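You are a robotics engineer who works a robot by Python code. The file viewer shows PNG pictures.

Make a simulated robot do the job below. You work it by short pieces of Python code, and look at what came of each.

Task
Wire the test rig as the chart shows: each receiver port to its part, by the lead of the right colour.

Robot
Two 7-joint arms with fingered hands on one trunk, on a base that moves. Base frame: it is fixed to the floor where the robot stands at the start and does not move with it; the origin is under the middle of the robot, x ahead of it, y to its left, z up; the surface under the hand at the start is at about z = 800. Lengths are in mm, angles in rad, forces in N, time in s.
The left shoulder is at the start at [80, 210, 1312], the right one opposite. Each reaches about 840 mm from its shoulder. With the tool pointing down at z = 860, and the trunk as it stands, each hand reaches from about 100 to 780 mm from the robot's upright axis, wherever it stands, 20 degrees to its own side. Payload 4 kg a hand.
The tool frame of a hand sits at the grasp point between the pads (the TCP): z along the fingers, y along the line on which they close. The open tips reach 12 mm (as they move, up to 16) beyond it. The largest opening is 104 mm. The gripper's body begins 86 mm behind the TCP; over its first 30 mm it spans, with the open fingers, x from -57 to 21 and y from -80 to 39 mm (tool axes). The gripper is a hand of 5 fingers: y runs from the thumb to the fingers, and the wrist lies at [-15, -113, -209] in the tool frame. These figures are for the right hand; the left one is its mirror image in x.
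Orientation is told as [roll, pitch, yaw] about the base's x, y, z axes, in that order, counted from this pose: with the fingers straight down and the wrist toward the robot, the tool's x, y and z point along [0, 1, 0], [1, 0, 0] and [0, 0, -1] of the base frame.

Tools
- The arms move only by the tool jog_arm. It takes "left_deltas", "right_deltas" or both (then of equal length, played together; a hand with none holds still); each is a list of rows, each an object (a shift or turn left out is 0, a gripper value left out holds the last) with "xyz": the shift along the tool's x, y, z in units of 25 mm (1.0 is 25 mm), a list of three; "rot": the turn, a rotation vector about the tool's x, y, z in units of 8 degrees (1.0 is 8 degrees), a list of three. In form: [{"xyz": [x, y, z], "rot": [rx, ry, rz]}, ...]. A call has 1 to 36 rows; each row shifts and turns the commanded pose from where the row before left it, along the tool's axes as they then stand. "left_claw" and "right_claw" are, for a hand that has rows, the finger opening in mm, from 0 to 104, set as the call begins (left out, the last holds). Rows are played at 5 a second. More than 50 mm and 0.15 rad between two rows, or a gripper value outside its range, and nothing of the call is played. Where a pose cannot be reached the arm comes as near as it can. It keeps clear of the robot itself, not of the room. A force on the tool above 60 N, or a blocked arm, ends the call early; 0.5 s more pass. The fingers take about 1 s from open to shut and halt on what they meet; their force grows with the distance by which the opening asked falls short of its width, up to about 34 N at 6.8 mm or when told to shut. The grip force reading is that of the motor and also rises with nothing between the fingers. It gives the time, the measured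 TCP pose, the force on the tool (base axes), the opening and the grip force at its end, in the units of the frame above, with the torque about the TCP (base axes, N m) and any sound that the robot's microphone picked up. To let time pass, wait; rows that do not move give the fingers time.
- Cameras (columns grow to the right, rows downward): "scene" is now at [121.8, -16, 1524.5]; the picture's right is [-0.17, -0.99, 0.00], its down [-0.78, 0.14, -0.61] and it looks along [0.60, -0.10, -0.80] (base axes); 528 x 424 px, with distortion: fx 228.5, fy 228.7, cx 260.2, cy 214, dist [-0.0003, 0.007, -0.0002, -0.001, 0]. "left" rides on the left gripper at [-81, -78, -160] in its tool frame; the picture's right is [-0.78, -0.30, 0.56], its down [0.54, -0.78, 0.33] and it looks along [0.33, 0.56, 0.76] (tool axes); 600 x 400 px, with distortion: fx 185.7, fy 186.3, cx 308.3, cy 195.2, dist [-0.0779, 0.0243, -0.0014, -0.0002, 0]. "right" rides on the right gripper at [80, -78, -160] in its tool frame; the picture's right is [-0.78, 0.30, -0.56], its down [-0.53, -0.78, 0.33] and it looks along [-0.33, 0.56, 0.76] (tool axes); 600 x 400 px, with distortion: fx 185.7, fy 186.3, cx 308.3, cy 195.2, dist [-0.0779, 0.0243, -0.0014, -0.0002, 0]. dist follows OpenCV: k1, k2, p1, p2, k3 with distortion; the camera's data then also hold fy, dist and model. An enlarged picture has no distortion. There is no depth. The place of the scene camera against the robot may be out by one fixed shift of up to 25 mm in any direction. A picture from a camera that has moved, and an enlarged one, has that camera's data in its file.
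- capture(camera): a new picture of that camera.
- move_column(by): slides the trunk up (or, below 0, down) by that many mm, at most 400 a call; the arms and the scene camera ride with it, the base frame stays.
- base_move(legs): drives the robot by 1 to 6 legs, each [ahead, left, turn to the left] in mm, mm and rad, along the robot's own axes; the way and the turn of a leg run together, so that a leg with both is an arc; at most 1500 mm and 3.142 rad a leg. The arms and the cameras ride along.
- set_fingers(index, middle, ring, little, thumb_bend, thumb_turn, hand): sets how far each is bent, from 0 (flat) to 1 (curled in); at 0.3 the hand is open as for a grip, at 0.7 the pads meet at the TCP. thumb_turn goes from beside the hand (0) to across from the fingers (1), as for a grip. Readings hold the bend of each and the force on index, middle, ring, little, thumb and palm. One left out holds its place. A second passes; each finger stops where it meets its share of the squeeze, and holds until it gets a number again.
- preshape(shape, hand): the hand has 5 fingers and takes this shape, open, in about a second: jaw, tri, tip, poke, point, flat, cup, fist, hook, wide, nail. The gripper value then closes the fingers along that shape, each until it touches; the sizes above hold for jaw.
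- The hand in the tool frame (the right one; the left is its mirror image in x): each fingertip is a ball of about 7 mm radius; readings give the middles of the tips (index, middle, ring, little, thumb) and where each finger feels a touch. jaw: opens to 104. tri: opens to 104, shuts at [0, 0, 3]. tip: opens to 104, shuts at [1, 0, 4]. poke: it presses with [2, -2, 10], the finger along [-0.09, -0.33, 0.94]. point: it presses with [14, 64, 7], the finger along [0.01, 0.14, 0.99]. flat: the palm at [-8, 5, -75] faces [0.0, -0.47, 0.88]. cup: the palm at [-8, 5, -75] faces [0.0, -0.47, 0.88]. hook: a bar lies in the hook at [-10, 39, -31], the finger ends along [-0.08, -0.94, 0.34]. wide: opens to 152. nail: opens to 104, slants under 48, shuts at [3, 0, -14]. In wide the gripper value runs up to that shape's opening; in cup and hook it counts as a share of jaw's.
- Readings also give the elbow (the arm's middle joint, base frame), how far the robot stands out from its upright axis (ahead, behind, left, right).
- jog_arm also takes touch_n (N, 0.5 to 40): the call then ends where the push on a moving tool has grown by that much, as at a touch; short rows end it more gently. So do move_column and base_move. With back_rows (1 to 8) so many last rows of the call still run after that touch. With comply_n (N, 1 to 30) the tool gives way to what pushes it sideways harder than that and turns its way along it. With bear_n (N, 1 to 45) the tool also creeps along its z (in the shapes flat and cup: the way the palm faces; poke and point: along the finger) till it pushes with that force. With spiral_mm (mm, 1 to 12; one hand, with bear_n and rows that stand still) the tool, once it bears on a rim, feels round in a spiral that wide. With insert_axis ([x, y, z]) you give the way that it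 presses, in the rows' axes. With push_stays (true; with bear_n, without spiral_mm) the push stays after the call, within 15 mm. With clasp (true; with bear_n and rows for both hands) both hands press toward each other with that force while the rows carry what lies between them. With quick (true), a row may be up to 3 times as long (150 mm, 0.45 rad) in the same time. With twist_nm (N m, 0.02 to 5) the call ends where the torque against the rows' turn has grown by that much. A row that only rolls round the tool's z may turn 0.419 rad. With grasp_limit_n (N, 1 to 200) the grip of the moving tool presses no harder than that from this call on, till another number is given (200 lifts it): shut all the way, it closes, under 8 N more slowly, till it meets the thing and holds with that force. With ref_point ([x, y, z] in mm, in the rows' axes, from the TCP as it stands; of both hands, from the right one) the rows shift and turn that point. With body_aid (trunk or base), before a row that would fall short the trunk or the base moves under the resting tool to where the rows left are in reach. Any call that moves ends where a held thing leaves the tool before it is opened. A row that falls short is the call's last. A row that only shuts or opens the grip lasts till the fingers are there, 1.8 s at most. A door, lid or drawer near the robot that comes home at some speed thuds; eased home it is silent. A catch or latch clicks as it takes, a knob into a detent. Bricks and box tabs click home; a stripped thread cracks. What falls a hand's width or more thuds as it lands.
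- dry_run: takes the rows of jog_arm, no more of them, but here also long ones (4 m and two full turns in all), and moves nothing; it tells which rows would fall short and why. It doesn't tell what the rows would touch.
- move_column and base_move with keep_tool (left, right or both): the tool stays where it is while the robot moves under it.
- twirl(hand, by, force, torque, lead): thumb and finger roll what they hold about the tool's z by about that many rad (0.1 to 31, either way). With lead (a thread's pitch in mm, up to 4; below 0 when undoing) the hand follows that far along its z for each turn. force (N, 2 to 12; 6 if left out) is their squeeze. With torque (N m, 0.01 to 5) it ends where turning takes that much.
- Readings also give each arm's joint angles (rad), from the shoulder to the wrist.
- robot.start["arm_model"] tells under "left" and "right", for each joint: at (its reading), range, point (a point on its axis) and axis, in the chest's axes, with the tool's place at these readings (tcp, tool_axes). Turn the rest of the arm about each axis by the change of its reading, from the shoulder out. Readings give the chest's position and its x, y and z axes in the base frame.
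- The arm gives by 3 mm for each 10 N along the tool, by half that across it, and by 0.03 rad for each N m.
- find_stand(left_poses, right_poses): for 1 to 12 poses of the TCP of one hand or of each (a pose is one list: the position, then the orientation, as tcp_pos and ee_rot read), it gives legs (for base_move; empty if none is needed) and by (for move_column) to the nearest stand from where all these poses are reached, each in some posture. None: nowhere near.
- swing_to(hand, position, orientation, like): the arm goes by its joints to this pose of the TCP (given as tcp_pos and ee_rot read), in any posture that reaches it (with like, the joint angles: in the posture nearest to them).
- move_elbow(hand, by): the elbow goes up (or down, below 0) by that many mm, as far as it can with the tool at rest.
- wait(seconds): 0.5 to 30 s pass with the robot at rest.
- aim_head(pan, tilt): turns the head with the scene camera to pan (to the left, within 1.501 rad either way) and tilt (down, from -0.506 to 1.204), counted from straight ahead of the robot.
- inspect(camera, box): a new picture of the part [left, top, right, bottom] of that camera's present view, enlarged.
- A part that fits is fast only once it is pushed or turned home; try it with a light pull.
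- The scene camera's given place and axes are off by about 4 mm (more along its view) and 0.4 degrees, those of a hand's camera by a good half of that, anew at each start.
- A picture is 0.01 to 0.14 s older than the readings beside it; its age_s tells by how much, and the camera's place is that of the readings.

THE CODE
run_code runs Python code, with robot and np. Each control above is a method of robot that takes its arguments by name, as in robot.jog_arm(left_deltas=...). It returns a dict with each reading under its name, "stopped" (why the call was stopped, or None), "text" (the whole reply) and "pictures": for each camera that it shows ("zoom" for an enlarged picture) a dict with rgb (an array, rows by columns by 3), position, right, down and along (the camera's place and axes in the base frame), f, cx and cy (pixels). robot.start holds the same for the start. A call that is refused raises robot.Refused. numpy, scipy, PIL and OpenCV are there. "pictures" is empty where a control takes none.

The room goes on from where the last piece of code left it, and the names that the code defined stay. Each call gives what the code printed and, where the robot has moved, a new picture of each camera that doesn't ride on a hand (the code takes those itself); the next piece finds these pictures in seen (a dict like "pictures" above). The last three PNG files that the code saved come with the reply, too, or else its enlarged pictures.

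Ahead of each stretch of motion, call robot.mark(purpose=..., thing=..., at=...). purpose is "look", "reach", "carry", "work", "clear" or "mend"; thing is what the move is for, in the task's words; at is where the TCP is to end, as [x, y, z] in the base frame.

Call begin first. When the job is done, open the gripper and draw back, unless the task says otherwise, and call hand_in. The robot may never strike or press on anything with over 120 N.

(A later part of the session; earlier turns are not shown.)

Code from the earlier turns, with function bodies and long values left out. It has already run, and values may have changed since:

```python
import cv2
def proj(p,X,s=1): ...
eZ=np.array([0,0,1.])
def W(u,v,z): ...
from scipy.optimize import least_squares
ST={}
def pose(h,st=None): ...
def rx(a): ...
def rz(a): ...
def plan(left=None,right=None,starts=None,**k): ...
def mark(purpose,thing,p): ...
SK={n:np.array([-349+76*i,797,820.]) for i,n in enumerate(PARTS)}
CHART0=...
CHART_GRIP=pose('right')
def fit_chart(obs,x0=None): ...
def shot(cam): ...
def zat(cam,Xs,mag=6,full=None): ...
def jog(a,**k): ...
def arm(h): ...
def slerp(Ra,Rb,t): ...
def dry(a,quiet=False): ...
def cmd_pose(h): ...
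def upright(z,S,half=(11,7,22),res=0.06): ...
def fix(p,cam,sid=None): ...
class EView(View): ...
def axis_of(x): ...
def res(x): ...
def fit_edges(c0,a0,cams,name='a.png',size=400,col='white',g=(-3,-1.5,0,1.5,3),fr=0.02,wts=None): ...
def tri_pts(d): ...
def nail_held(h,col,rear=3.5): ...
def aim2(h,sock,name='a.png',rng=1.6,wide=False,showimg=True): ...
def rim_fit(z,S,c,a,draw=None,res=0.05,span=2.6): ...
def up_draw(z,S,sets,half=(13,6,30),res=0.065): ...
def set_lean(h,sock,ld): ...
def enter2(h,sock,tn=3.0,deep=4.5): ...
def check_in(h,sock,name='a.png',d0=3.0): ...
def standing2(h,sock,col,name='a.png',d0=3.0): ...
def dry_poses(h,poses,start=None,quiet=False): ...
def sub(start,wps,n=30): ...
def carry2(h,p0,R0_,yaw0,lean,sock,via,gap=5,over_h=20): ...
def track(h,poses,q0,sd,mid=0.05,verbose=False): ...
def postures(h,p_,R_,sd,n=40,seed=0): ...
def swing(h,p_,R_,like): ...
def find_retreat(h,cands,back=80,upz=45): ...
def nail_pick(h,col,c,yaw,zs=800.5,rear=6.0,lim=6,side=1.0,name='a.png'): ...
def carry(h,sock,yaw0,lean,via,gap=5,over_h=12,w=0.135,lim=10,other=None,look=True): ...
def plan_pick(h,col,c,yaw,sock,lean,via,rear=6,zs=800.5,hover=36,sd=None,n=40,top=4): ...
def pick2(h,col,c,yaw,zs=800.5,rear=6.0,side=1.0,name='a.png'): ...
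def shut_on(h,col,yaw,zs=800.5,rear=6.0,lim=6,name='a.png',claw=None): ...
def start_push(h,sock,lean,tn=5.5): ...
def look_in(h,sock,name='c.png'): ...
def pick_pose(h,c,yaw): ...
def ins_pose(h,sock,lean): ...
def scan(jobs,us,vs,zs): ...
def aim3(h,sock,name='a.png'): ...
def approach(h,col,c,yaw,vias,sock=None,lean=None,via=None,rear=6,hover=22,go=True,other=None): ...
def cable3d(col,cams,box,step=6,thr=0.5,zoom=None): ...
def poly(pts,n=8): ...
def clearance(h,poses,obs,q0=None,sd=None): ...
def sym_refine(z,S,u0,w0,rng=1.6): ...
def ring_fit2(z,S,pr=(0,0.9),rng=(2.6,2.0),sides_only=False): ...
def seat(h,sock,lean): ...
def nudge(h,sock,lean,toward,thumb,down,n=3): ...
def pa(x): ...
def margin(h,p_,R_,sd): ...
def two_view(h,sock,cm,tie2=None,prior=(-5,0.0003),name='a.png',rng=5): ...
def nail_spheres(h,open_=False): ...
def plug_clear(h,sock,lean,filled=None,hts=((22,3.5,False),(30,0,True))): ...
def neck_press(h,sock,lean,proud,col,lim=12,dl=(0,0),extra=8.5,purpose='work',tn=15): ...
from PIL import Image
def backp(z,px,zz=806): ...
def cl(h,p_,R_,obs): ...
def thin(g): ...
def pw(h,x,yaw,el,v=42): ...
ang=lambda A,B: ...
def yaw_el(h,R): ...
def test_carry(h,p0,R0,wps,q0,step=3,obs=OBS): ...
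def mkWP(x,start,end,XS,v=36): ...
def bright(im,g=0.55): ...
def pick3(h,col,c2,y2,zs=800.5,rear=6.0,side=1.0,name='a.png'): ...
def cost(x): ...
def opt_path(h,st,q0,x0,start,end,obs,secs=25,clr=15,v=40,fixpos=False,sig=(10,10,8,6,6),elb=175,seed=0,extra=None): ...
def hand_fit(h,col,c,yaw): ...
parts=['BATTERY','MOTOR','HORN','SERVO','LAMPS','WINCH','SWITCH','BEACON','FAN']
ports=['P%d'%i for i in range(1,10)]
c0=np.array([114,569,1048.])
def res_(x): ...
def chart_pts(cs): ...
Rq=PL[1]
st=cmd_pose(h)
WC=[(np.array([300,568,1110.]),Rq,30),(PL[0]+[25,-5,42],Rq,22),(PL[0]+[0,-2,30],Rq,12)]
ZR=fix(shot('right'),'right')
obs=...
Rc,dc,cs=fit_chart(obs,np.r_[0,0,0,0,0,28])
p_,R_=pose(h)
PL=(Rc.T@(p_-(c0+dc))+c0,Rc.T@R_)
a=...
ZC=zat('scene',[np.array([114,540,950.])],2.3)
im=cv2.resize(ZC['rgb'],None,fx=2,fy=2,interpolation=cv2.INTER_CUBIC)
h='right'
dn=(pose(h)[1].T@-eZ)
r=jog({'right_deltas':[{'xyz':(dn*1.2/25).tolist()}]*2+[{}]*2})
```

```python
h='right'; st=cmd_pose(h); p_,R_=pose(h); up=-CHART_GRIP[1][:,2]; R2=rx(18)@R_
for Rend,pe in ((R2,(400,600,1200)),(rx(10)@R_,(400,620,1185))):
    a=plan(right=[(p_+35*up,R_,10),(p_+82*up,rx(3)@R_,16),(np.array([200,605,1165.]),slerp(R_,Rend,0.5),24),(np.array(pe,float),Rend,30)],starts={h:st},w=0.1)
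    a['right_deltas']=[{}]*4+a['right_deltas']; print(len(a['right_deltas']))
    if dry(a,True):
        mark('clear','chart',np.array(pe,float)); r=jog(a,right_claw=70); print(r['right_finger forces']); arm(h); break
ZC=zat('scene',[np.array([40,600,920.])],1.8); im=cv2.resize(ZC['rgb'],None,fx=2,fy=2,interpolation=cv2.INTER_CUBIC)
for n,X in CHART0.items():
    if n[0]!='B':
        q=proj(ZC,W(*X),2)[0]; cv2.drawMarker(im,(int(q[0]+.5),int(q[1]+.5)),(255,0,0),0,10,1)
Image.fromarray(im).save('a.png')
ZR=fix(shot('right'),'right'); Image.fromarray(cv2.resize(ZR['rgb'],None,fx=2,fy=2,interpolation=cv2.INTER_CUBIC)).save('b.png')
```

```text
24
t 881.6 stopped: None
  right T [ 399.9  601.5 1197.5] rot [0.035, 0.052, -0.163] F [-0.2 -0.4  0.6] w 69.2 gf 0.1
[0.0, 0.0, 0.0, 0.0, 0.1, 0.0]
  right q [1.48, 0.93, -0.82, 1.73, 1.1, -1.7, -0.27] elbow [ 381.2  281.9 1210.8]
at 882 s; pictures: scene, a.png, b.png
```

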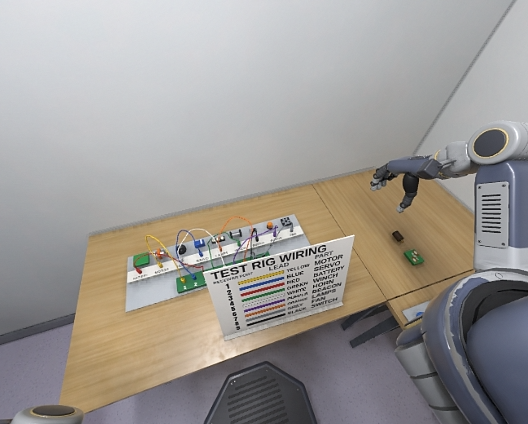

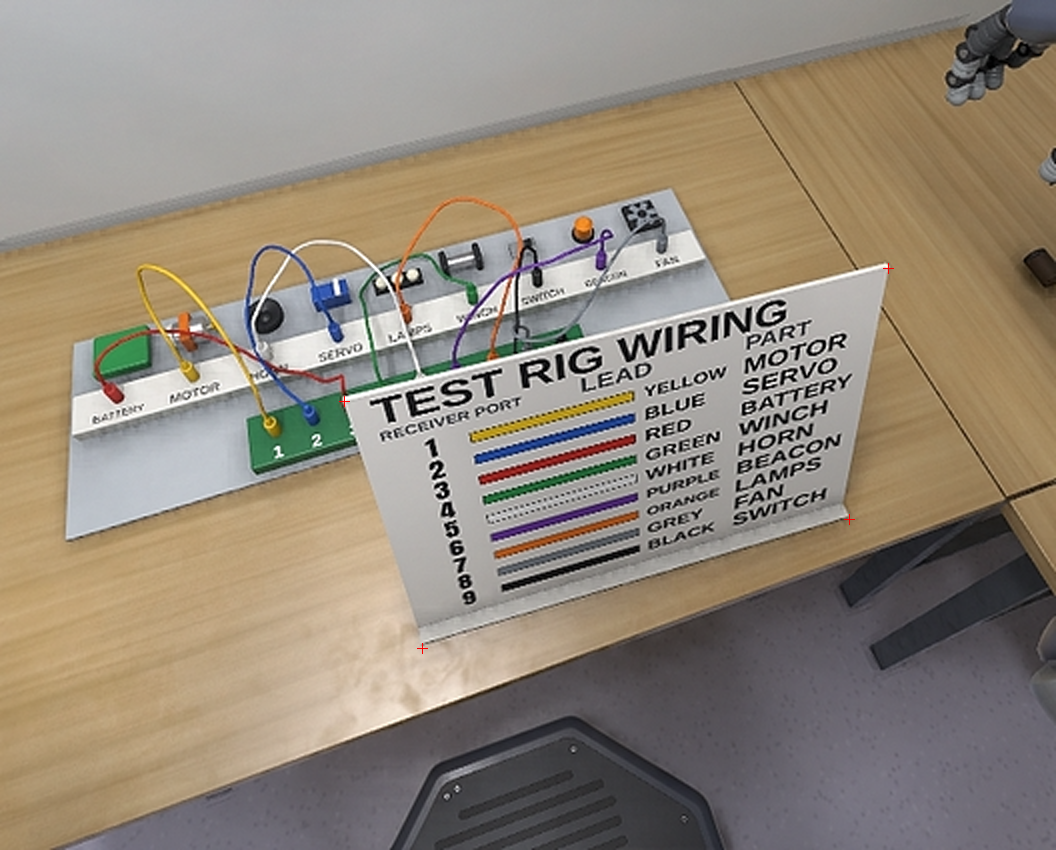

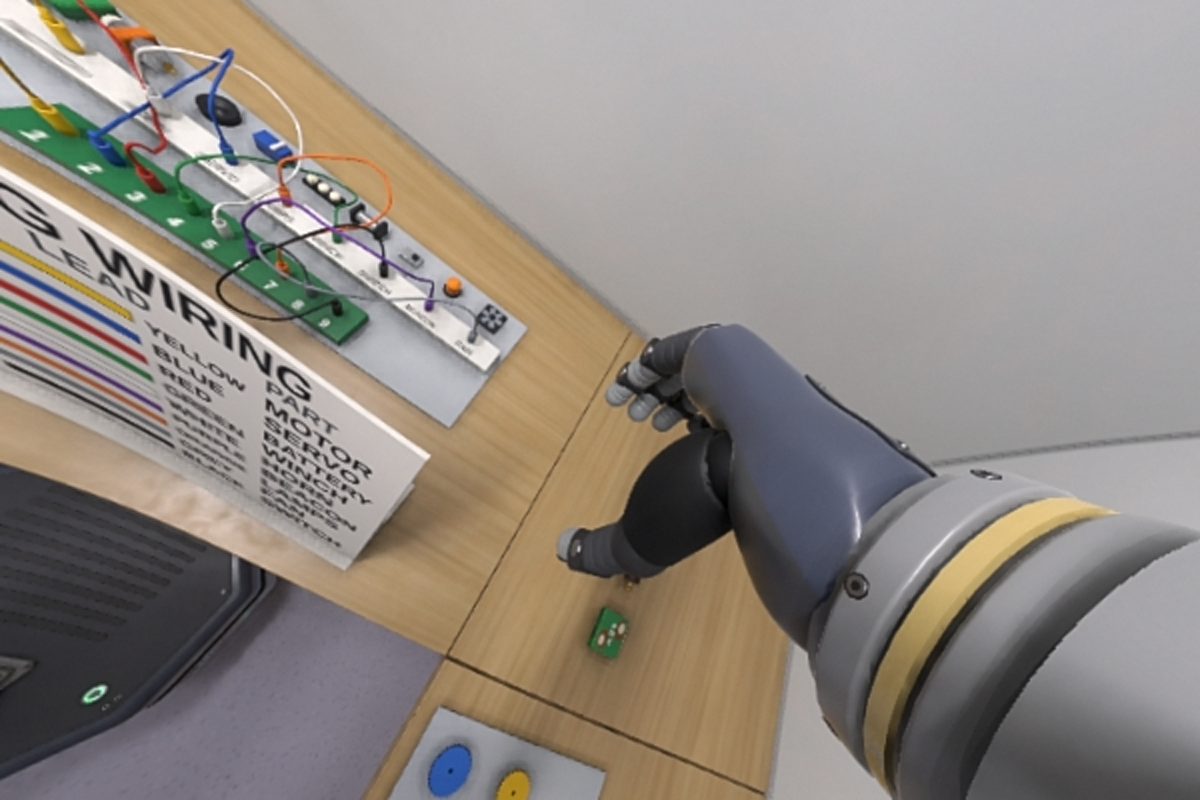

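```python
full=shot('right'); fs=shot('scene'); rows=[]
for names,cm,fl in ((parts,'scene',fs),(ports,'right',full)):
    ims=[]
    for k in names:
        z=zat(cm,[SK[k]+[0,0,12]],6,fl); im=np.ascontiguousarray(upright(z,SK[k],(14,12,40),0.2)); cv2.putText(im,k,(18,12),0,0.45,(255,0,255),1); ims.append(im)
    rows.append(np.hstack(ims))
Image.fromarray(np.vstack(rows)).save('a.png')
obs=[('TL',ZC,343,397,2),('TR',ZC,888,266,2),('FL',ZC,421,644,2),('FR',ZC,849,517,2)]
def res_(x): return np.concatenate([proj(p,W(*(rz(x[0])@(CHART0[n]-c0)+c0+[x[1],x[2],0])),s_)[0]-[u,v] for n,p,u,v,s_ in obs])
print('chart yaw, shift',least_squares(res_,[0,0,0]).x); print(pose('left')[0],pose('right')[0],ST['left_grip_width'],ST['right_grip_width'])
```

```text
chart yaw, shift [-0.2  0.4  2.4]
[-615.   557.  1132.4] [ 399.9  601.5 1197.5] 21.8 69.2
at 882 s; pictures: a.png
```

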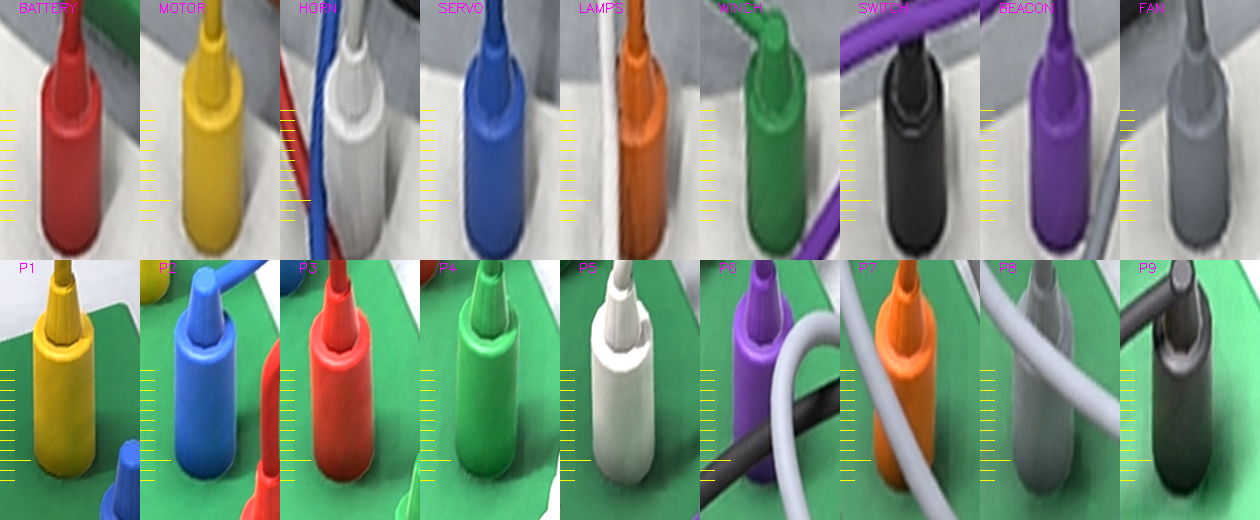

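Request:
hand_in()

```text
Handed in.
```

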